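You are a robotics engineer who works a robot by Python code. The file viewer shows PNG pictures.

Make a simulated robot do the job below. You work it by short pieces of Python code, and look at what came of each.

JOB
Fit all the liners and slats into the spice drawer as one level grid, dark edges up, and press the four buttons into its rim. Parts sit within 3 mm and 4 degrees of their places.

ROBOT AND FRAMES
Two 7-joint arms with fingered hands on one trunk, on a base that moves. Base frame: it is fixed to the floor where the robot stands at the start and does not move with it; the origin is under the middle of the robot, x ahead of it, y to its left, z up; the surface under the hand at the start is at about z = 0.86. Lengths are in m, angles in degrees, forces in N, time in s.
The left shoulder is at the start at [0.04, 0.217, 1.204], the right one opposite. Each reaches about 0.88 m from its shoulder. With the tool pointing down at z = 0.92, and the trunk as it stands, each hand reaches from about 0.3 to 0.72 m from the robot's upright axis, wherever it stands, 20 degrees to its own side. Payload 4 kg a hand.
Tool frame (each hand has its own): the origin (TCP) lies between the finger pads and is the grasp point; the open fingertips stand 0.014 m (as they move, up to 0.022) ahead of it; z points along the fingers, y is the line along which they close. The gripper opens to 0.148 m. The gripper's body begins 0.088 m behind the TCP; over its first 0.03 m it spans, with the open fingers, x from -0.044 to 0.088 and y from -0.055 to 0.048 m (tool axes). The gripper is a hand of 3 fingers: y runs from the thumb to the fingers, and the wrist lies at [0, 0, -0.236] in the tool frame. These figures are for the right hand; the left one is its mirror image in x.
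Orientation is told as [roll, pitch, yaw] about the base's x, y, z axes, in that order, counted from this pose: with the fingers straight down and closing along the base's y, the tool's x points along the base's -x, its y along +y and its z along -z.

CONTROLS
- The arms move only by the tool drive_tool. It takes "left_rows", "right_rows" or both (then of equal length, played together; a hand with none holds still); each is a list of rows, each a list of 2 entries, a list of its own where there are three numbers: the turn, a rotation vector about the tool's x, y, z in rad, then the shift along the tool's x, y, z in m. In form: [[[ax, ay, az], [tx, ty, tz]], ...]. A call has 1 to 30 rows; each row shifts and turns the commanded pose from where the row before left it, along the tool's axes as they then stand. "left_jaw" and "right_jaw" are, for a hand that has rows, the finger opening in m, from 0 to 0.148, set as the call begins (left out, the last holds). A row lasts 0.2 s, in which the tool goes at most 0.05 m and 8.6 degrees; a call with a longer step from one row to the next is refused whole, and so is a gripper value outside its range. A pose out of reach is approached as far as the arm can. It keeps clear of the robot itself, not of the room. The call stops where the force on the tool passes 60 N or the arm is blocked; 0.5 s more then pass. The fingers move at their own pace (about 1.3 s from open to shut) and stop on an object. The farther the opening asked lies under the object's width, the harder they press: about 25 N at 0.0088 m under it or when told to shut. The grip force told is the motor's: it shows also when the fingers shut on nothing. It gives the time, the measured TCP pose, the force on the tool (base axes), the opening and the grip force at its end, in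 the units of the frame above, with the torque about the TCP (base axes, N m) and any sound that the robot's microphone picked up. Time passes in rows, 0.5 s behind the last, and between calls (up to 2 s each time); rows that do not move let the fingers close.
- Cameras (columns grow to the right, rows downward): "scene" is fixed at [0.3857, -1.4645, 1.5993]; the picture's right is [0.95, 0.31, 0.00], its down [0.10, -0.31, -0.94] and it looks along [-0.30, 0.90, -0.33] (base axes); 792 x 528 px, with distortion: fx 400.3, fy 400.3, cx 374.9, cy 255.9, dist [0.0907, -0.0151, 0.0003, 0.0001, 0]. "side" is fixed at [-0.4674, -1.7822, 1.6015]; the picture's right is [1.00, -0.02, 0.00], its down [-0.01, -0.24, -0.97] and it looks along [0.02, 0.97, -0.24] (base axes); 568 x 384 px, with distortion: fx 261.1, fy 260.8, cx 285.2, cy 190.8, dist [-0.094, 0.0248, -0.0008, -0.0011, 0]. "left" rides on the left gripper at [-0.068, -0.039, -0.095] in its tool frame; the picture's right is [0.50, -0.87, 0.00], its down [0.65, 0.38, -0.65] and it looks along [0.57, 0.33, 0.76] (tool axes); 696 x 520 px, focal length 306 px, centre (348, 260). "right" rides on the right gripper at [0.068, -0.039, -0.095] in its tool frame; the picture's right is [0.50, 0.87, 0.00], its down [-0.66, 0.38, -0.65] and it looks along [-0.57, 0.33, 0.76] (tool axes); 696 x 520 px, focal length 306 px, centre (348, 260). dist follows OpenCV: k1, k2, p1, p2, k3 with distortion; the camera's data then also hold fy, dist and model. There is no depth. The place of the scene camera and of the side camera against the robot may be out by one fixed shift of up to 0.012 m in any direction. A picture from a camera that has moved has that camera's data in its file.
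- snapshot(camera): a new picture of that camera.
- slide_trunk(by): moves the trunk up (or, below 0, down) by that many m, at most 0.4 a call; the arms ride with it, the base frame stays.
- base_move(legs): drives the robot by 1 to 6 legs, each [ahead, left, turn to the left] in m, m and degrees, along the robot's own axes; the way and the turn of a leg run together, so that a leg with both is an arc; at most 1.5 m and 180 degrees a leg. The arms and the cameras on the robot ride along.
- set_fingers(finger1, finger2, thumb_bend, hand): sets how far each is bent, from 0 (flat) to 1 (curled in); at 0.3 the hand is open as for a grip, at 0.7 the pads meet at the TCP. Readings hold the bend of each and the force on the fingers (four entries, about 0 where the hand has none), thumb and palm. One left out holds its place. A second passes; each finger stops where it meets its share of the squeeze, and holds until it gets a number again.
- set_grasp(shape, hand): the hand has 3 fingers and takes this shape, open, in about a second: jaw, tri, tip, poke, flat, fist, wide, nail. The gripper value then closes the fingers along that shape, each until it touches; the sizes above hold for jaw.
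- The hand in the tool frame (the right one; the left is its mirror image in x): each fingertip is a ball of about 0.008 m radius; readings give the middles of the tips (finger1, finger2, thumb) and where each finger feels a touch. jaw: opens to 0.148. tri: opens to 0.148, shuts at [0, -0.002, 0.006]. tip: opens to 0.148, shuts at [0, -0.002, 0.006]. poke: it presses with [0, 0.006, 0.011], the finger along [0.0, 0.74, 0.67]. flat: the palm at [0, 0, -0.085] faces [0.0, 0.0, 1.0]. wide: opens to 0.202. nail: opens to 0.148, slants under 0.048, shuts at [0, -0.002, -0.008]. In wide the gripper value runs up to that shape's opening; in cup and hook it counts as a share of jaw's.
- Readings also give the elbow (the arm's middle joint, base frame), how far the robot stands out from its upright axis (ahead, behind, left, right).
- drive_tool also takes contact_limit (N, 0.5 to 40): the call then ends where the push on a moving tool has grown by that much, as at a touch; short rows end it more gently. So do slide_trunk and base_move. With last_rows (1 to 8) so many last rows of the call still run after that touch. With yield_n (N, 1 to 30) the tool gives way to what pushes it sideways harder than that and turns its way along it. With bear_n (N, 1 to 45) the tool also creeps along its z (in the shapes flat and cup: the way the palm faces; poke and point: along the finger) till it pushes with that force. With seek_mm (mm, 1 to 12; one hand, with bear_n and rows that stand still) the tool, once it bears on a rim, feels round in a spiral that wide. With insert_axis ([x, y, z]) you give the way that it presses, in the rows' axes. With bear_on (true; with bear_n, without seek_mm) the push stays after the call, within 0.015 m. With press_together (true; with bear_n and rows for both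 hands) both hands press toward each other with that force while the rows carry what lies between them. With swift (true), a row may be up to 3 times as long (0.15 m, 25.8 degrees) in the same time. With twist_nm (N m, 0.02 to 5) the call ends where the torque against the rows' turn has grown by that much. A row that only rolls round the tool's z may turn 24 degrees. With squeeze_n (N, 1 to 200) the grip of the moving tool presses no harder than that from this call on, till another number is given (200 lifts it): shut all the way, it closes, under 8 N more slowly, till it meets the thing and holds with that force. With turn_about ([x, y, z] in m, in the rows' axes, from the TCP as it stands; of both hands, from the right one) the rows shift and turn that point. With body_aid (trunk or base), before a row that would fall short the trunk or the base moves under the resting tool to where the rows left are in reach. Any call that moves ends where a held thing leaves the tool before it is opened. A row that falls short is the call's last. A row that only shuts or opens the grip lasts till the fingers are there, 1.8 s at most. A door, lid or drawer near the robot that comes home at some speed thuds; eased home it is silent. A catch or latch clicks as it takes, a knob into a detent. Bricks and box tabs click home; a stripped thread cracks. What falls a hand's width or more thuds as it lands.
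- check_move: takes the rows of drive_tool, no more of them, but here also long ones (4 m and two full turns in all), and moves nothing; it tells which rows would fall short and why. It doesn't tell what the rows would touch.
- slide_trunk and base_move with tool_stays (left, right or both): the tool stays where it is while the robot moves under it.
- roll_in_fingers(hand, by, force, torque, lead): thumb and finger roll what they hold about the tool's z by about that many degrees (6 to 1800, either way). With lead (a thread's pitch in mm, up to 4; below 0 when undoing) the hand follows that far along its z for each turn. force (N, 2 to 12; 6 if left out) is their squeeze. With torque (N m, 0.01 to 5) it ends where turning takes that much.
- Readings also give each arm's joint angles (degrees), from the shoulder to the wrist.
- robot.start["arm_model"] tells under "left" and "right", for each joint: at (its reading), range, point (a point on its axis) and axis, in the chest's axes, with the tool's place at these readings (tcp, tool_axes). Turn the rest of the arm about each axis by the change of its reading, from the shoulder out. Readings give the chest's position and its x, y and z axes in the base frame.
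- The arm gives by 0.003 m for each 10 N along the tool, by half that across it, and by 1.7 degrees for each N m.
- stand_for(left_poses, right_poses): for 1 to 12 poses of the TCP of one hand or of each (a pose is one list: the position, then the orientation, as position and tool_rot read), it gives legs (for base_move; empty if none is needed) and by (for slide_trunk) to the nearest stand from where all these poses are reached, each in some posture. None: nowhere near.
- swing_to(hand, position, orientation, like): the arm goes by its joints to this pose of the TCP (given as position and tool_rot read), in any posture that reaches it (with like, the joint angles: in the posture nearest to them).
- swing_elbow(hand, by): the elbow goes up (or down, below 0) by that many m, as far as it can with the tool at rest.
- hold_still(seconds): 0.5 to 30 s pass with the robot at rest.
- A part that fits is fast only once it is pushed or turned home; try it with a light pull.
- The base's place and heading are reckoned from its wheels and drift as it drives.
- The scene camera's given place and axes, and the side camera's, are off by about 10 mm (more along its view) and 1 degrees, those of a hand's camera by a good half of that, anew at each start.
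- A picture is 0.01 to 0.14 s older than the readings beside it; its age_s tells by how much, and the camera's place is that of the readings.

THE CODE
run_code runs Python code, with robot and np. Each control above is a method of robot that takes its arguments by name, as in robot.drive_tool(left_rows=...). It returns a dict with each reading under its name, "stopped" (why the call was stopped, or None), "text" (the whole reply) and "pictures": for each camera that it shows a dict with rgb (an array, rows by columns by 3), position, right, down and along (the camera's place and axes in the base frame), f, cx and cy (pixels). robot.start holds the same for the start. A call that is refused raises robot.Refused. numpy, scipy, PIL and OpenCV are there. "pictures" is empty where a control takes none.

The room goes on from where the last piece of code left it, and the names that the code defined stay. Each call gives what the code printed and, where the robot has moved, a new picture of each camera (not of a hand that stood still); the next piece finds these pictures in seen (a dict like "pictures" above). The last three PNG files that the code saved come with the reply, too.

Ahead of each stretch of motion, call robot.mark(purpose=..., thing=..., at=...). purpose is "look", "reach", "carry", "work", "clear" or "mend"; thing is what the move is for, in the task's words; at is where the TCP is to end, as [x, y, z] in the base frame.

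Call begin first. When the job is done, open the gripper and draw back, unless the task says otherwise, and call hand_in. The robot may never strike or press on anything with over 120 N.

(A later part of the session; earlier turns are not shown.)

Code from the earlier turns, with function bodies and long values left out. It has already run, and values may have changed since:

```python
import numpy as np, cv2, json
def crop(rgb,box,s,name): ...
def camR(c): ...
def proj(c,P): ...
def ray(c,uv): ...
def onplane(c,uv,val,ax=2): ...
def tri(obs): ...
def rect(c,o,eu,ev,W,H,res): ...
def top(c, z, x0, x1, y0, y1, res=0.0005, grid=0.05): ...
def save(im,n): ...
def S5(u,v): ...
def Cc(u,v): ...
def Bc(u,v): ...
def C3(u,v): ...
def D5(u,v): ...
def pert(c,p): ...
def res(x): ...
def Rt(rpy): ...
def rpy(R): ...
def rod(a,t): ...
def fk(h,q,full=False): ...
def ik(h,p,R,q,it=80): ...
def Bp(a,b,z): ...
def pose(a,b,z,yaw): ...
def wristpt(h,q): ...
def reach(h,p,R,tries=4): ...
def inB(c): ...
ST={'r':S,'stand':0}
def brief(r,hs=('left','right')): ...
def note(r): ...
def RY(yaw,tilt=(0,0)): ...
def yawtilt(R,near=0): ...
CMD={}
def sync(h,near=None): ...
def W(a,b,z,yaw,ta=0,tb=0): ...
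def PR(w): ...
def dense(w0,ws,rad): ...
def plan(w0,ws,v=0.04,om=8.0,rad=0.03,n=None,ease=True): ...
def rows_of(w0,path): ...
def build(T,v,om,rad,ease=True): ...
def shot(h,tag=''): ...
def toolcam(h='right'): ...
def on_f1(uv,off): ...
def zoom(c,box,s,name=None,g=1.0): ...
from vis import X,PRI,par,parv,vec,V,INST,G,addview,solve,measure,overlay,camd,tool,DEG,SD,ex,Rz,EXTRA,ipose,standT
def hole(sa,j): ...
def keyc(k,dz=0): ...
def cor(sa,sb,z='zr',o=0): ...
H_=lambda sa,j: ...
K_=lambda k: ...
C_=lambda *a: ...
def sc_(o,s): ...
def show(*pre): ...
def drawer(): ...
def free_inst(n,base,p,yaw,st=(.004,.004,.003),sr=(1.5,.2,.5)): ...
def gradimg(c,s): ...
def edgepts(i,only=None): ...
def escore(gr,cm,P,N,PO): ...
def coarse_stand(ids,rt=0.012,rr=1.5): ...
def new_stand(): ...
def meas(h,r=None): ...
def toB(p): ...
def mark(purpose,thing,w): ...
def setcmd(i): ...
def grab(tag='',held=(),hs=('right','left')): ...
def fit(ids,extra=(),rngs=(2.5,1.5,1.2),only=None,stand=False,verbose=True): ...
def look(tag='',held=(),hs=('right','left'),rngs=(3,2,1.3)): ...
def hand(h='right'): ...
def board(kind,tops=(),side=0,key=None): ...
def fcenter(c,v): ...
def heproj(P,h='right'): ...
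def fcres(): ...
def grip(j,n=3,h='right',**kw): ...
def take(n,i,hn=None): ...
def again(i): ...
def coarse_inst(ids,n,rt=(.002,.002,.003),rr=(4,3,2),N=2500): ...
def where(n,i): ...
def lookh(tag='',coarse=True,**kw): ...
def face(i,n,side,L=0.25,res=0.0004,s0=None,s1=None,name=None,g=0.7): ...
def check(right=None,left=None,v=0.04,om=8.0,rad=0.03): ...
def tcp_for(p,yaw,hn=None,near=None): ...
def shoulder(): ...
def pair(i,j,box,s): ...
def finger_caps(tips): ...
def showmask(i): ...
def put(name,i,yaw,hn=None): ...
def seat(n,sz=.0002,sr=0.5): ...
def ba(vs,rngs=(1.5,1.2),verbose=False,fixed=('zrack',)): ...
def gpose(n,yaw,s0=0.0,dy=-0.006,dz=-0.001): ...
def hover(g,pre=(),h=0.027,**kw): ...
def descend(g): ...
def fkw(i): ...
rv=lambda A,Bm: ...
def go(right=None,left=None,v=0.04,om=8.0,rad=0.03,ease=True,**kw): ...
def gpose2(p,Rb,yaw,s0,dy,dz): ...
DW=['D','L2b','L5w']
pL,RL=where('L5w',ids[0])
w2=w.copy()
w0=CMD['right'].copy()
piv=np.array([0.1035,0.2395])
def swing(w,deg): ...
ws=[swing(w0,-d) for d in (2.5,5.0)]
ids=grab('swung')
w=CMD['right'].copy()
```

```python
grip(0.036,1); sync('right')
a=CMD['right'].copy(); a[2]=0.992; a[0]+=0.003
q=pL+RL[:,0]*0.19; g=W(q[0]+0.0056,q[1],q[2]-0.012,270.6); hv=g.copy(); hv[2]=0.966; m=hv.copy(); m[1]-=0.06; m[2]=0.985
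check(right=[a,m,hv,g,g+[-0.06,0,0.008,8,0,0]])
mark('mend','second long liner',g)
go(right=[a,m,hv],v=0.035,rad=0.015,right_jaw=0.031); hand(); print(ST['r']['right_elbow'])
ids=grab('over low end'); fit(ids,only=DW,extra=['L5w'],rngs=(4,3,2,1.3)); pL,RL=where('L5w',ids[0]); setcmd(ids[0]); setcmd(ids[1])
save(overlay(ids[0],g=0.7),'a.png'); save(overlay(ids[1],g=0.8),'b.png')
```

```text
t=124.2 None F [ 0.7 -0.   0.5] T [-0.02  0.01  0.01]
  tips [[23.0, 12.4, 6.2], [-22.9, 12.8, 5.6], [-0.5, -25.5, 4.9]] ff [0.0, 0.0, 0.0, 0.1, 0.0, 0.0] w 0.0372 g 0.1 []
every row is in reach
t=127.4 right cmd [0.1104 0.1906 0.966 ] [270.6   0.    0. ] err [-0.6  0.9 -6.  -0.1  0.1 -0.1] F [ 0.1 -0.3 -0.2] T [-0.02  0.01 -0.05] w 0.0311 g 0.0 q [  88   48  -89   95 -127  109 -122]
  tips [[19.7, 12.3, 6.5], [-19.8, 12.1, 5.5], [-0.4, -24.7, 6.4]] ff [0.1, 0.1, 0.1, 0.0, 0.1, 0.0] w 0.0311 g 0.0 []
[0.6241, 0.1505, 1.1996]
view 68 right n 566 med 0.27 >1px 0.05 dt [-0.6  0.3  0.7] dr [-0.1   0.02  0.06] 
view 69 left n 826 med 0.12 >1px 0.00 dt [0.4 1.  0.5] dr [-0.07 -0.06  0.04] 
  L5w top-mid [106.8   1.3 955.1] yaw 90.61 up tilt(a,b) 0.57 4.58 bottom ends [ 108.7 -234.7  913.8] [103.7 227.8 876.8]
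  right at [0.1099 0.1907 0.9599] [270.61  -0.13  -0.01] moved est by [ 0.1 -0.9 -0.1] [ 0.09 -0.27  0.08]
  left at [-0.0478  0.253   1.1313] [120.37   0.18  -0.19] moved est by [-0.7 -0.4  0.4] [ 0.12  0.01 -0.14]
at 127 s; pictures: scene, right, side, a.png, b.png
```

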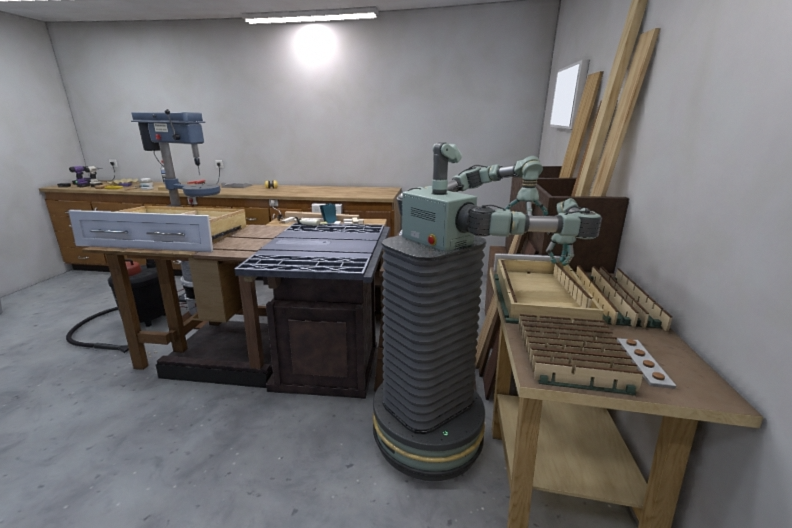

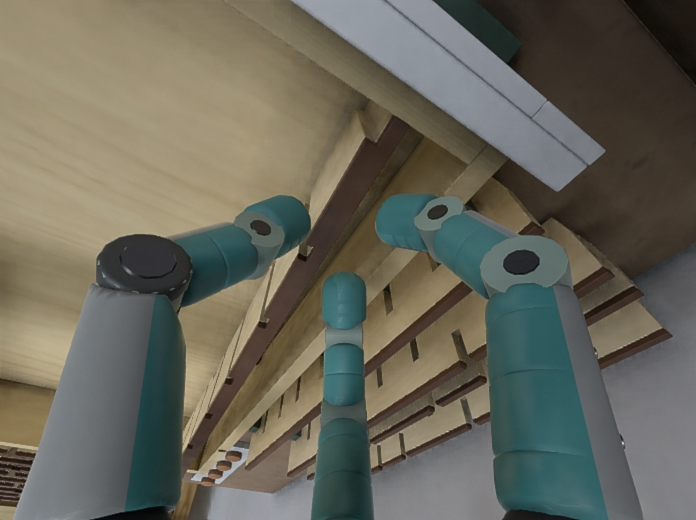

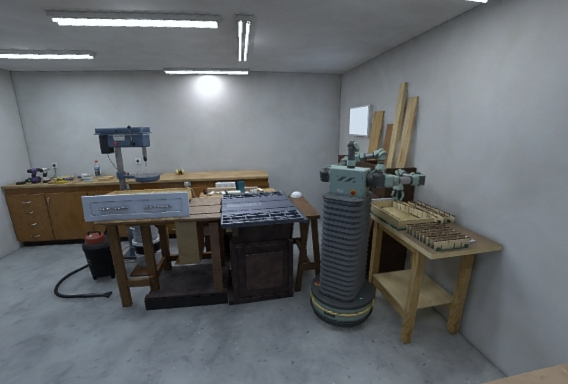

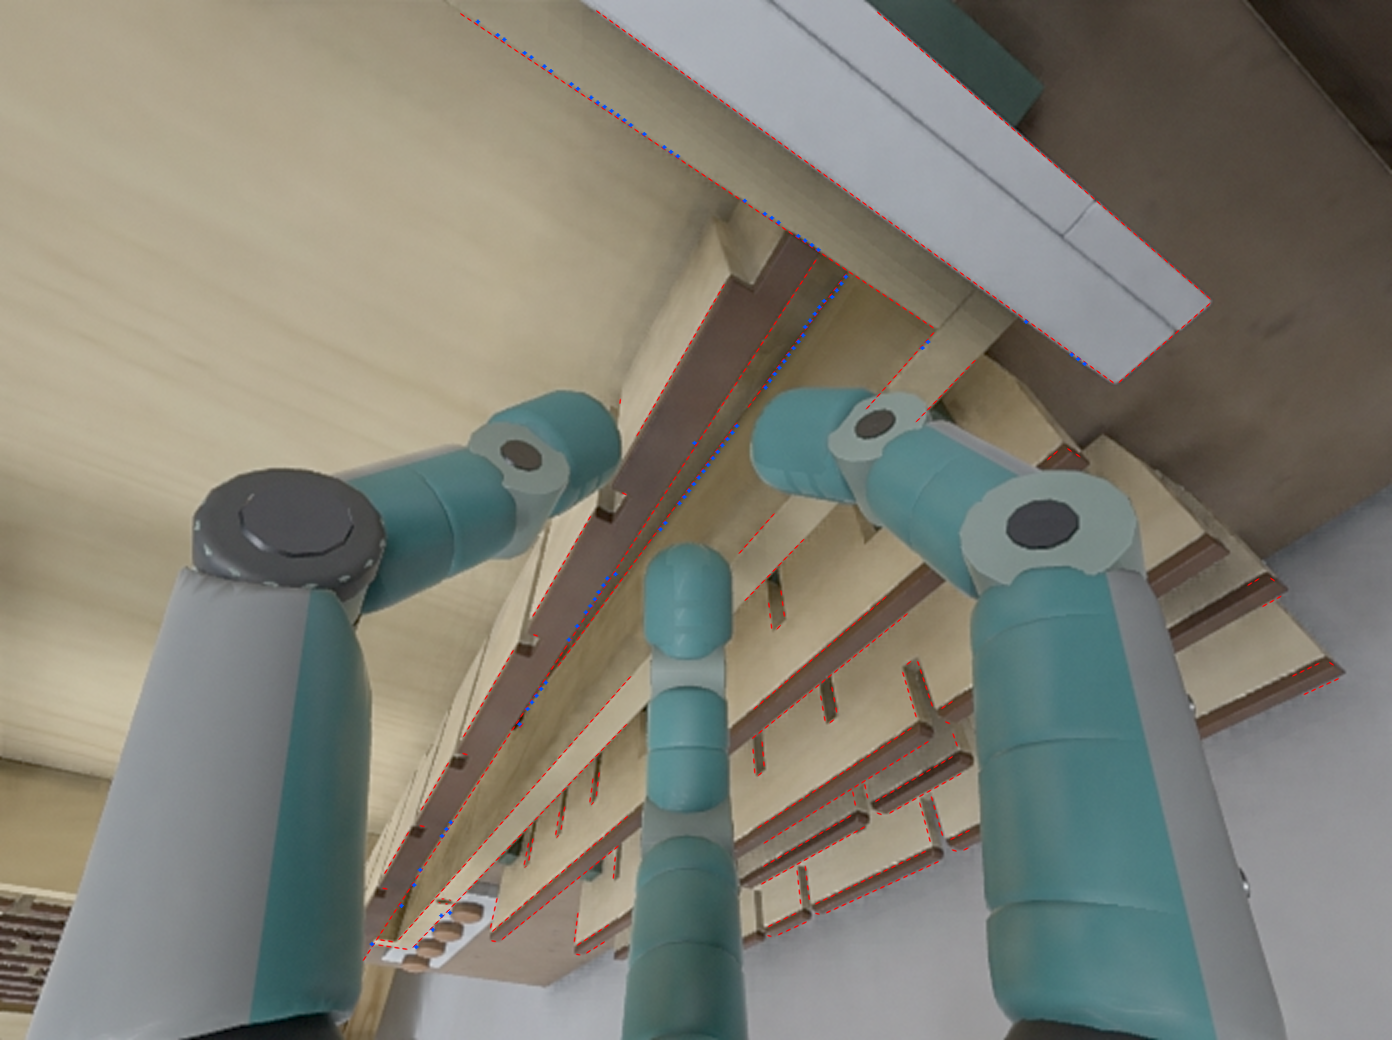

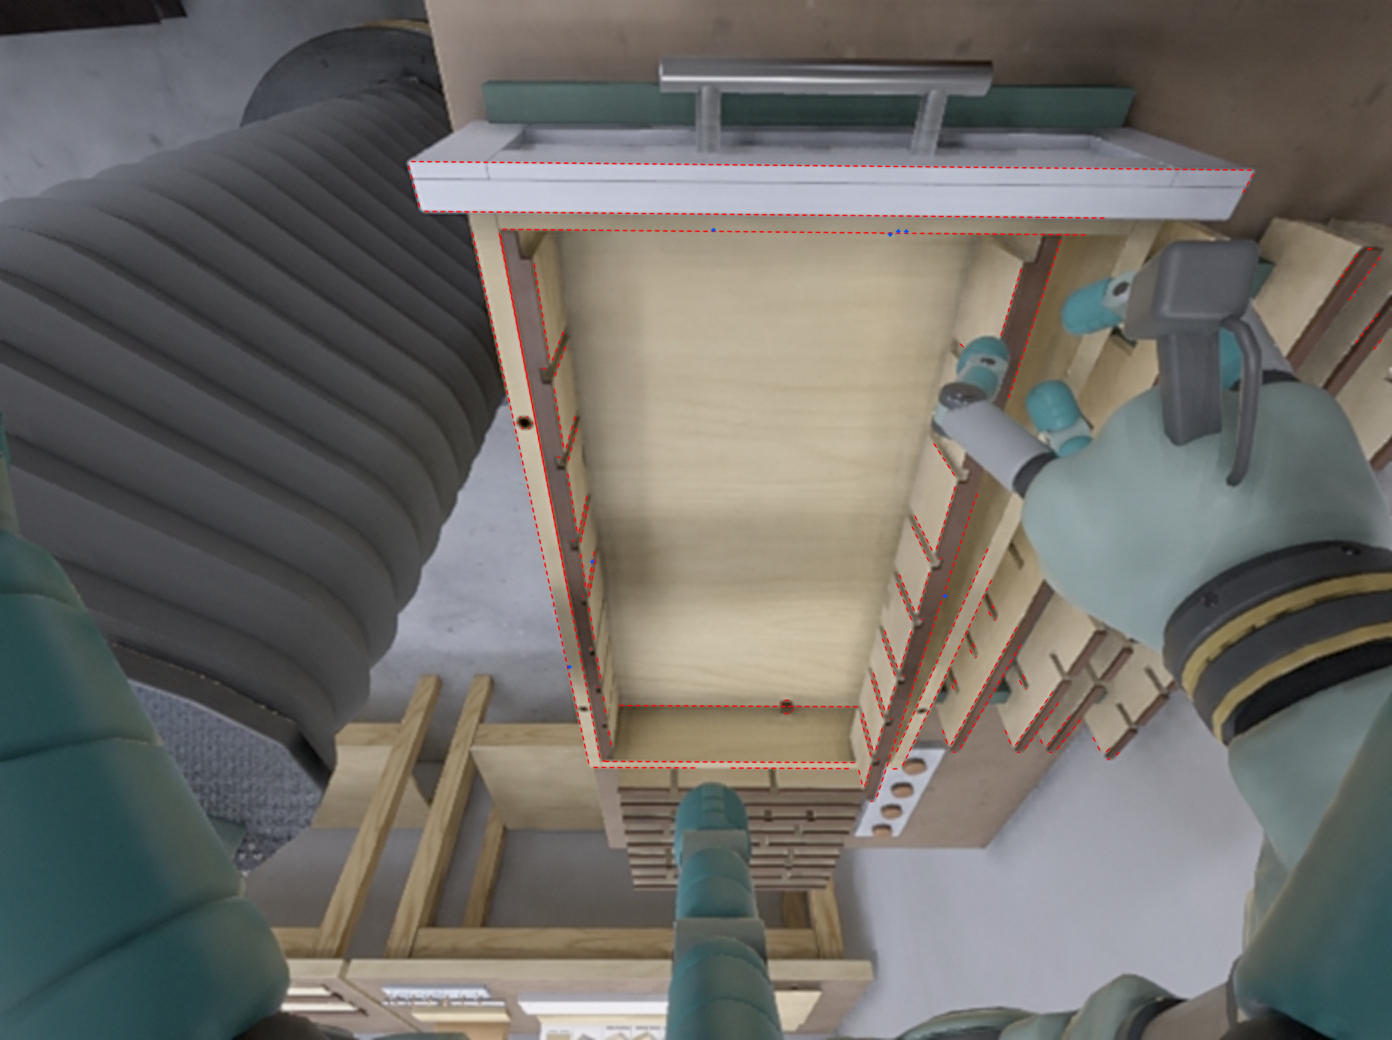

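```python
zoom(V[ids[0]],(340,80,440,170),10,'c.png',0.7)
q=pL+RL[:,0]*0.192; g=W(q[0]+0.0052,q[1],q[2]-0.013,270.6)
go(right=g,v=0.008,contact_limit=6); grip(0.0,4)
i0=grab('low end grip'); fit(i0,only=DW,rngs=(3,2,1.3)); setcmd(i0[0])
w=CMD['right'].copy(); w[2]+=0.006
go(right=w,v=0.002,still=5); hand()
ids=grab('pull low end'); fit(ids,only=DW,extra=['L5w'],rngs=(3,2,1.3)); where('L5w',ids[0]); print(tool(ids[0])[0])
save(np.hstack([zoom(V[i0[1]],(480,90,600,220),5),zoom(V[ids[1]],(480,90,600,220),5)]),'a.png'); save(np.hstack([zoom(V[i0[0]],(320,40,470,200),4),zoom(V[ids[0]],(320,40,470,200),4)]),'b.png')
```

```text
t=129.3 right cmd [0.1099 0.1927 0.9268] [270.6   0.    0. ] err [ 1.2  0.6 -1.2 -0.1  0.1 -0.1] F [ 0.3 -0.6  0.1] T [-0.04  0.03 -0.02] w 0.0311 g 0.1 q [  84   48  -89   94 -128  105 -120]
t=132.0 None F [ 2.2  1.1 -2.5] T [ 0.02 -0.03 -0.02]
  tips [[5.1, 3.7, 4.5], [-4.6, 4.1, 4.7], [-0.6, -17.9, 4.4]] ff [0.1, 0.0, 0.0, 0.0, 21.8, 0.0] w 0.0121 g 25.3 [('right_touch', [None, None, [-0.0002, -0.0124, 0.0051]])]
view 70 right n 526 med 0.29 >1px 0.16 dt [ 0.3  0.1 -0.9] dr [0.03 0.03 0.16] 
view 71 left n 779 med 0.14 >1px 0.00 dt [-1.3  0.9  0.4] dr [ 0.09 -0.06  0.08] 
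  right at [0.1116 0.1931 0.9247] [270.71   0.02  -0.13] moved est by [ 1.7  0.4 -2.1] [ 0.11  0.02 -0.13]
t=134.0 right cmd [0.1116 0.1931 0.9307] [270.71   0.02  -0.13] err [-1.3  0.8 -4.2 -0.1  0.  -0.1] F [  1.7   3.2 -12. ] T [ 0.02 -0.09 -0.03] w 0.012 g 25.5 q [  84   48  -89   95 -128  105 -120]
  tips [[5.1, 3.7, 4.5], [-4.6, 4.1, 4.7], [-0.6, -17.9, 4.4]] ff [0.0, 0.0, 0.0, 0.0, 20.5, 0.0] w 0.012 g 25.5 [('right_touch', [None, None, [0.0001, -0.0139, 0.0046]])]
view 72 right n 600 med 0.22 >1px 0.05 dt [0.9 0.3 0.2] dr [-0.02  0.02  0.  ] 
view 73 left n 785 med 0.15 >1px 0.00 dt [-0.6  0.9  0.4] dr [ 0.1  -0.04 -0.01] 
  L5w top-mid [106.7   1.5 955.4] yaw 90.60 up tilt(a,b) 0.39 4.53 bottom ends [ 108.7 -234.5  913.9] [103.8 228.  877.3]
[0.1116 0.1933 0.9259]
at 134 s; pictures: scene, right, side, c.png, a.png, b.png
```

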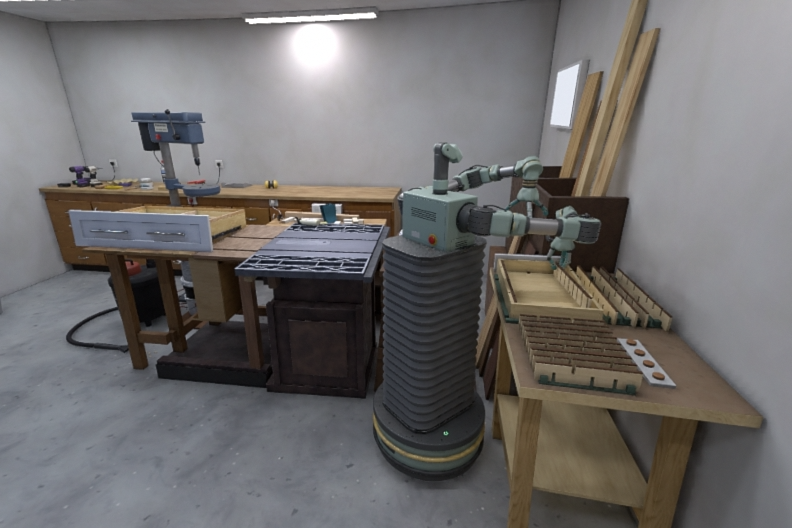

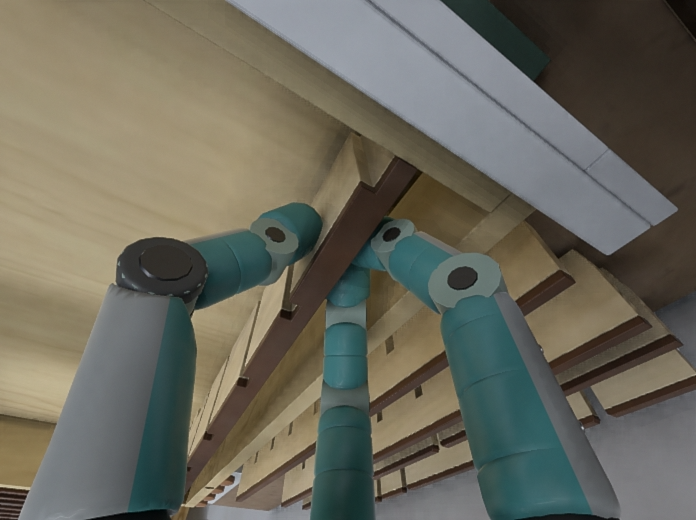

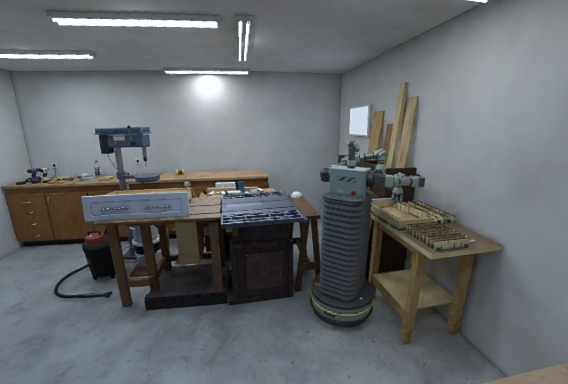

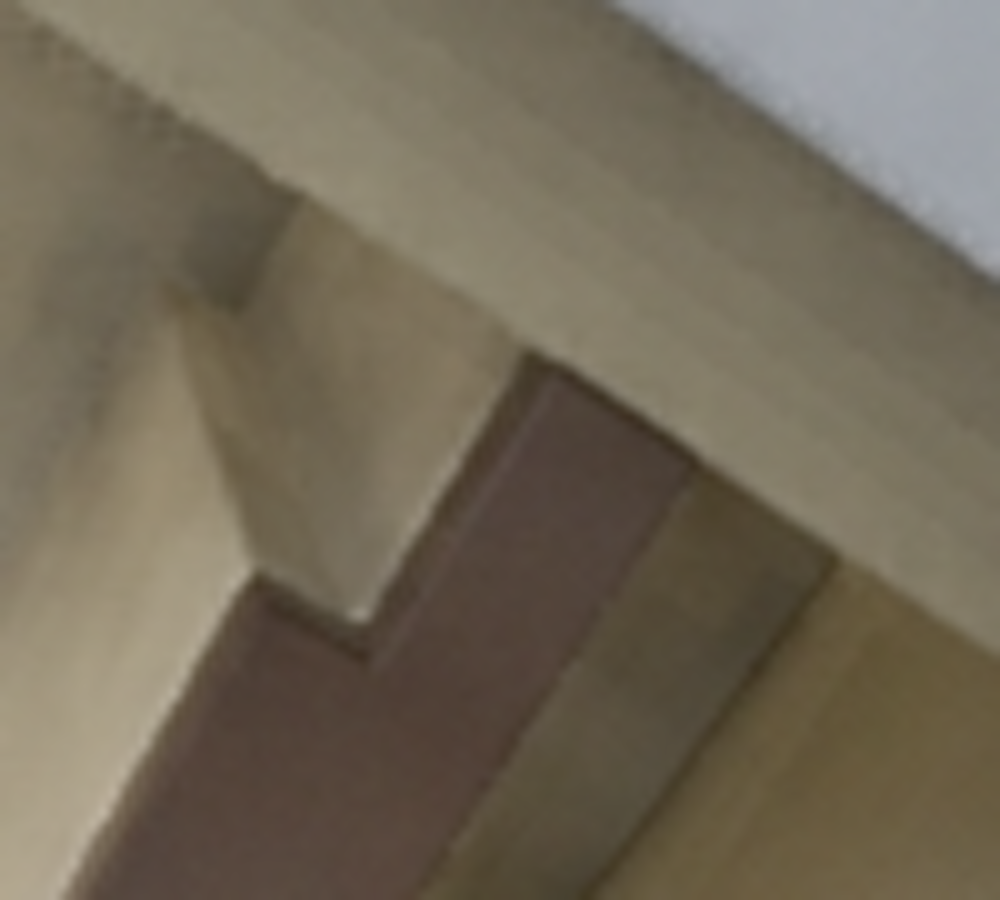

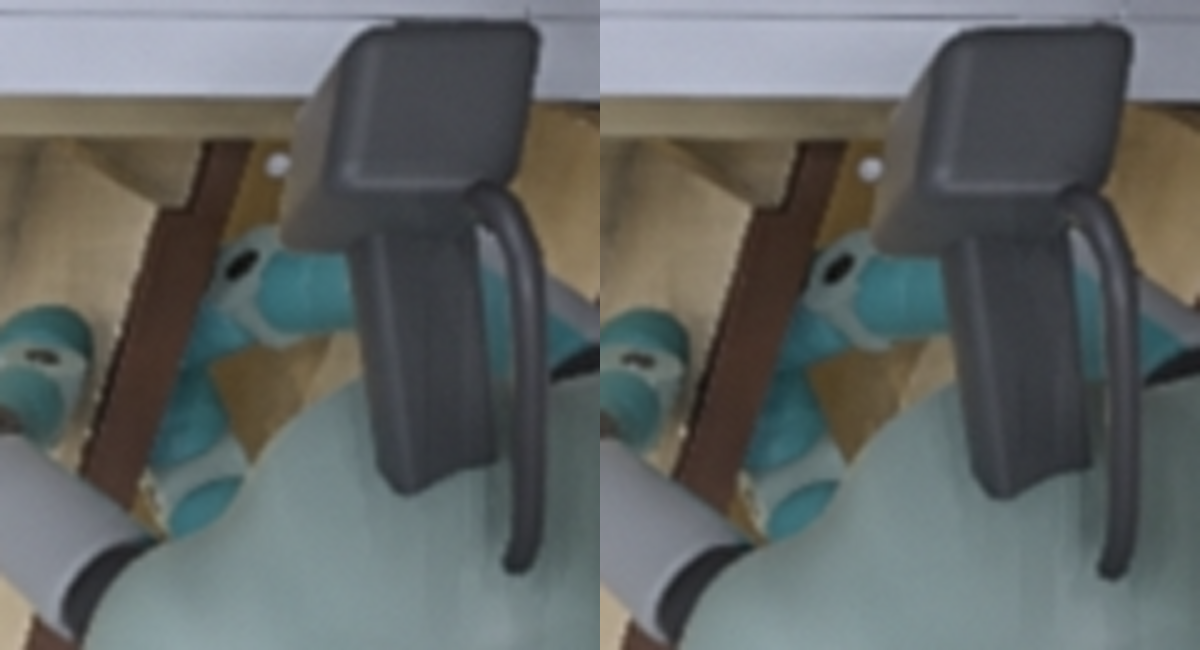

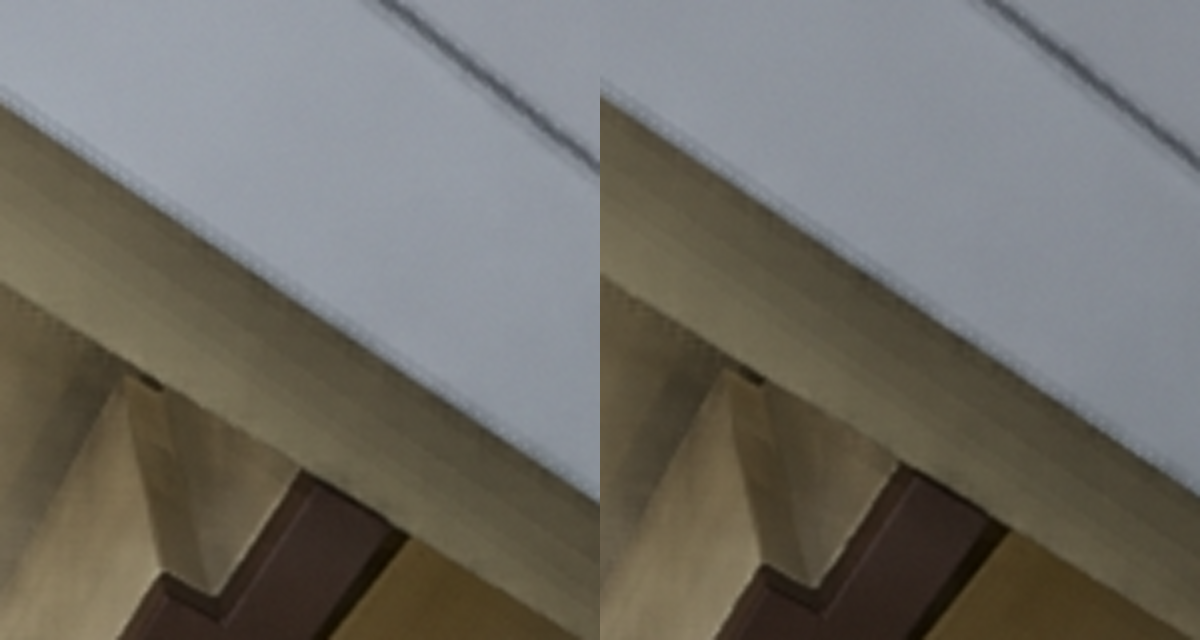

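```python
w=CMD['right'].copy(); w[2]+=0.0028; w[1]-=0.0005
CMD['right']=CMD['right'].copy()
r=go(right=w,v=0.002,still=12); hand(); print([l for l in r['text'].split('\n') if 'mean' in l])
i1=ids; ids=grab('pull low end 2'); fit(ids,only=DW,extra=['L5w'],rngs=(3,2,1.3)); where('L5w',ids[0]); print(tool(ids[0])[0])
save(np.hstack([zoom(V[i1[1]],(480,50,640,220),4),zoom(V[ids[1]],(480,50,640,220),4)]),'a.png'); save(np.hstack([zoom(V[i1[0]],(330,110,430,200),7),zoom(V[ids[0]],(330,110,430,200),7)]),'b.png')
```

```text
t=137.3 right cmd [0.1103 0.1934 0.9293] [270.61   0.04  -0.19] err [ 1.7 -0.7 -2.4 -0.   0.1  0. ] F [  3.2   4.5 -13.1] T [ 0.04 -0.13 -0.04] w 0.012 g 25.1 q [  84   48  -89   95 -128  106 -119]
  tips [[5.1, 3.7, 4.5], [-4.6, 4.1, 4.7], [-0.6, -17.9, 4.4]] ff [0.0, 0.0, 0.0, 0.0, 20.3, 0.1] w 0.012 g 25.1 [('right_touch', [None, None, [0.0001, -0.0127, 0.0046]])]
['left_mean force: [0.19, -0.19, 0.0]', 'right_mean force: [1.63, 4.63, -13.0]']
view 74 right n 492 med 0.29 >1px 0.07 dt [-0.4  0.4 -0.4] dr [-0.02  0.06  0.08] 
view 75 left n 787 med 0.14 >1px 0.01 dt [-0.3  1.1 -0.3] dr [0.08 0.02 0.  ] 
  L5w top-mid [106.5   1.3 955.5] yaw 90.60 up tilt(a,b) 0.41 4.60 bottom ends [ 108.5 -234.7  914.3] [103.7 227.8 877.1]
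[0.1115 0.1926 0.9263]
at 137 s; pictures: scene, side, a.png, b.png
```

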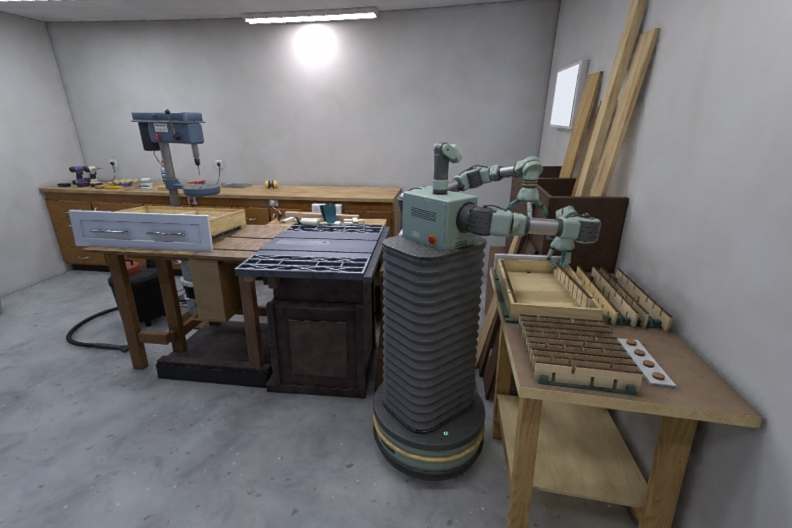

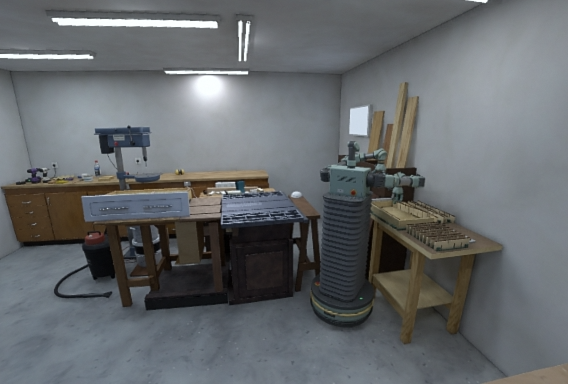

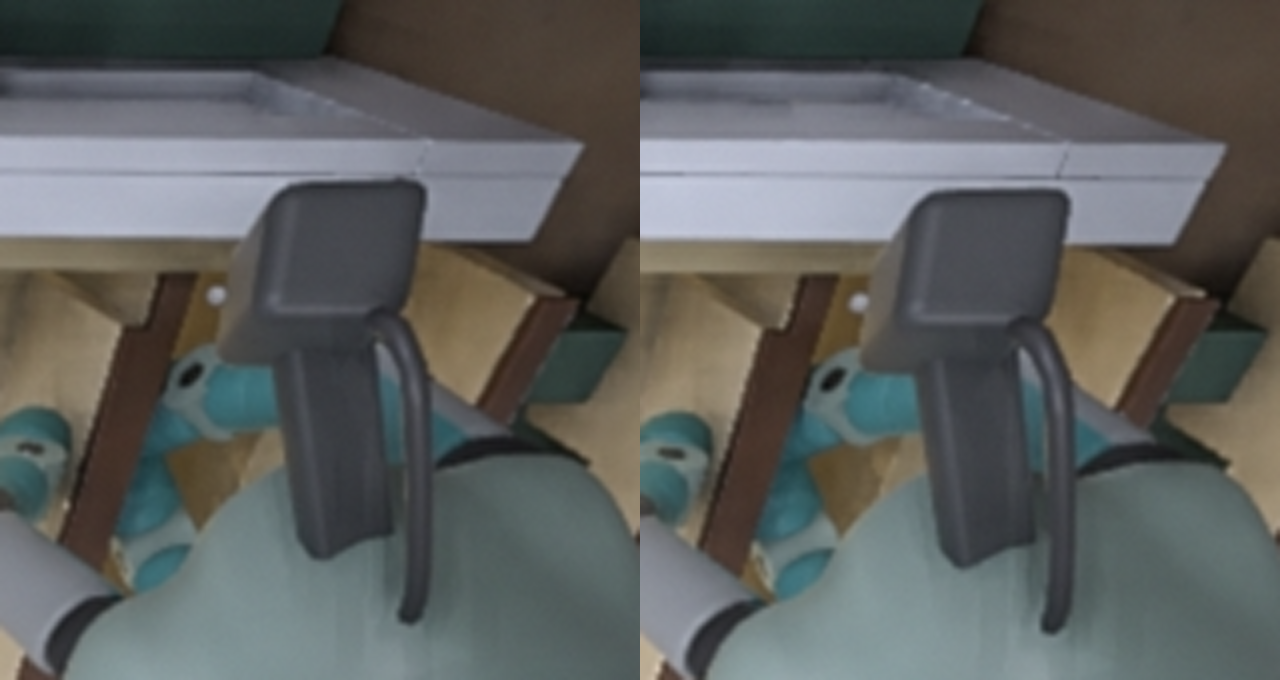

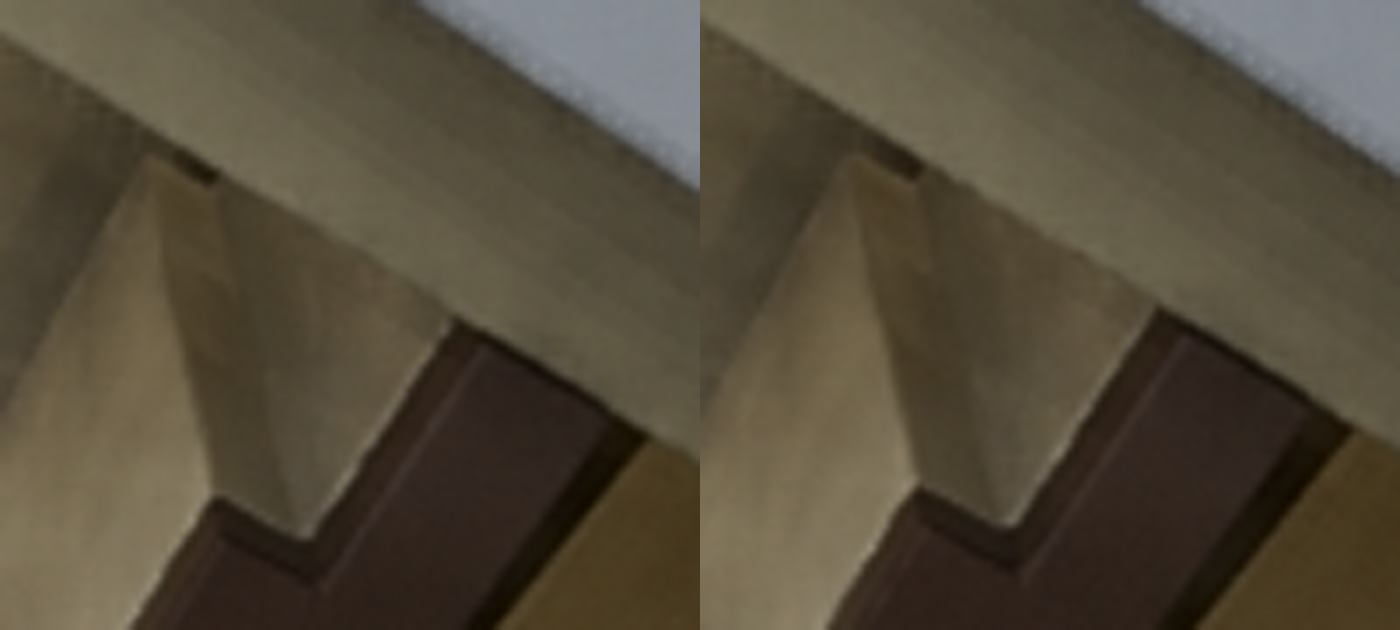

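```python
import inspect
ims={c:robot.snapshot(camera=c)['pictures'][c] for c in ('right','left','scene')}
for c,nm in zip(('right','left','scene'),('a.png','b.png','c.png')):
    p=ims[c]; h,w=p['rgb'].shape[:2]
    zoom(p,(0,0,w,h),2,nm,0.8)
print({k:round(v*1e3,2) for k,v in X.items() if '.' not in k})
print(CMD)
```

```text
{'Wa': np.float64(139.88), 'Wb': np.float64(239.75), 'tw': np.float64(11.95), 'zf': np.float64(875.49), 'zr': np.float64(935.87), 'hb0': np.float64(-147.4), 'hb1': np.float64(139.83), 'hr': np.float64(4.03), 'kn': np.float64(78.94), 'kf': np.float64(-38.18), 'kr': np.float64(44.44), 'kl': np.float64(-8.92), 'kw': np.float64(11.98), 'kd': np.float64(11.3), 'kh': np.float64(8.23), 'fz': np.float64(955.91), 'fa': np.float64(163.91), 'ft': np.float64(17.69), 'fb': np.float64(12.3), 'twb': np.float64(12.13), 'H': np.float64(60.05), 'ts': np.float64(7.97), 'tl': np.float64(12.15), 'tbd': np.float64(3.65), 'Ll': np.float64(463.74), 'Lli': np.float64(478.78), 'Ls': 263.0, 'Lsi': 263.0, 'nw': np.float64(8.93), 'nwb': np.float64(8.75), 'nws': np.float64(11.09), 'ndt': np.float64(29.74), 'ndb': np.float64(30.96), 'gd': np.float64(5.14), 'gw': np.float64(9.07), 'rb': np.float64(12.92), 'gb0': np.float64(-175.79), 'gb1': np.float64(-119.87), 'gb2': np.float64(-67.94), 'gb3': np.float64(-7.99), 'gb4': np.float64(46.02), 'gb5': np.float64(111.94), 'gb6': np.float64(167.81), 'ga0': -78.0, 'ga1': -28.0, 'ga2': 22.0, 'ga3': 80.0, 'tlb': np.float64(11.5), 'tsb': np.float64(7.46), 'zrack': 929.0, 'ch': np.float64(0.3), 'gws': np.float64(9.15)}
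{'right': array([  0.1103,   0.1934,   0.9293, 270.6136,   0.0433,  -0.1922]), 'left': array([ -0.0478,   0.253 ,   1.1313, 120.374 ,   0.1818,  -0.1935])}
at 137 s; pictures: a.png, b.png, c.png
```

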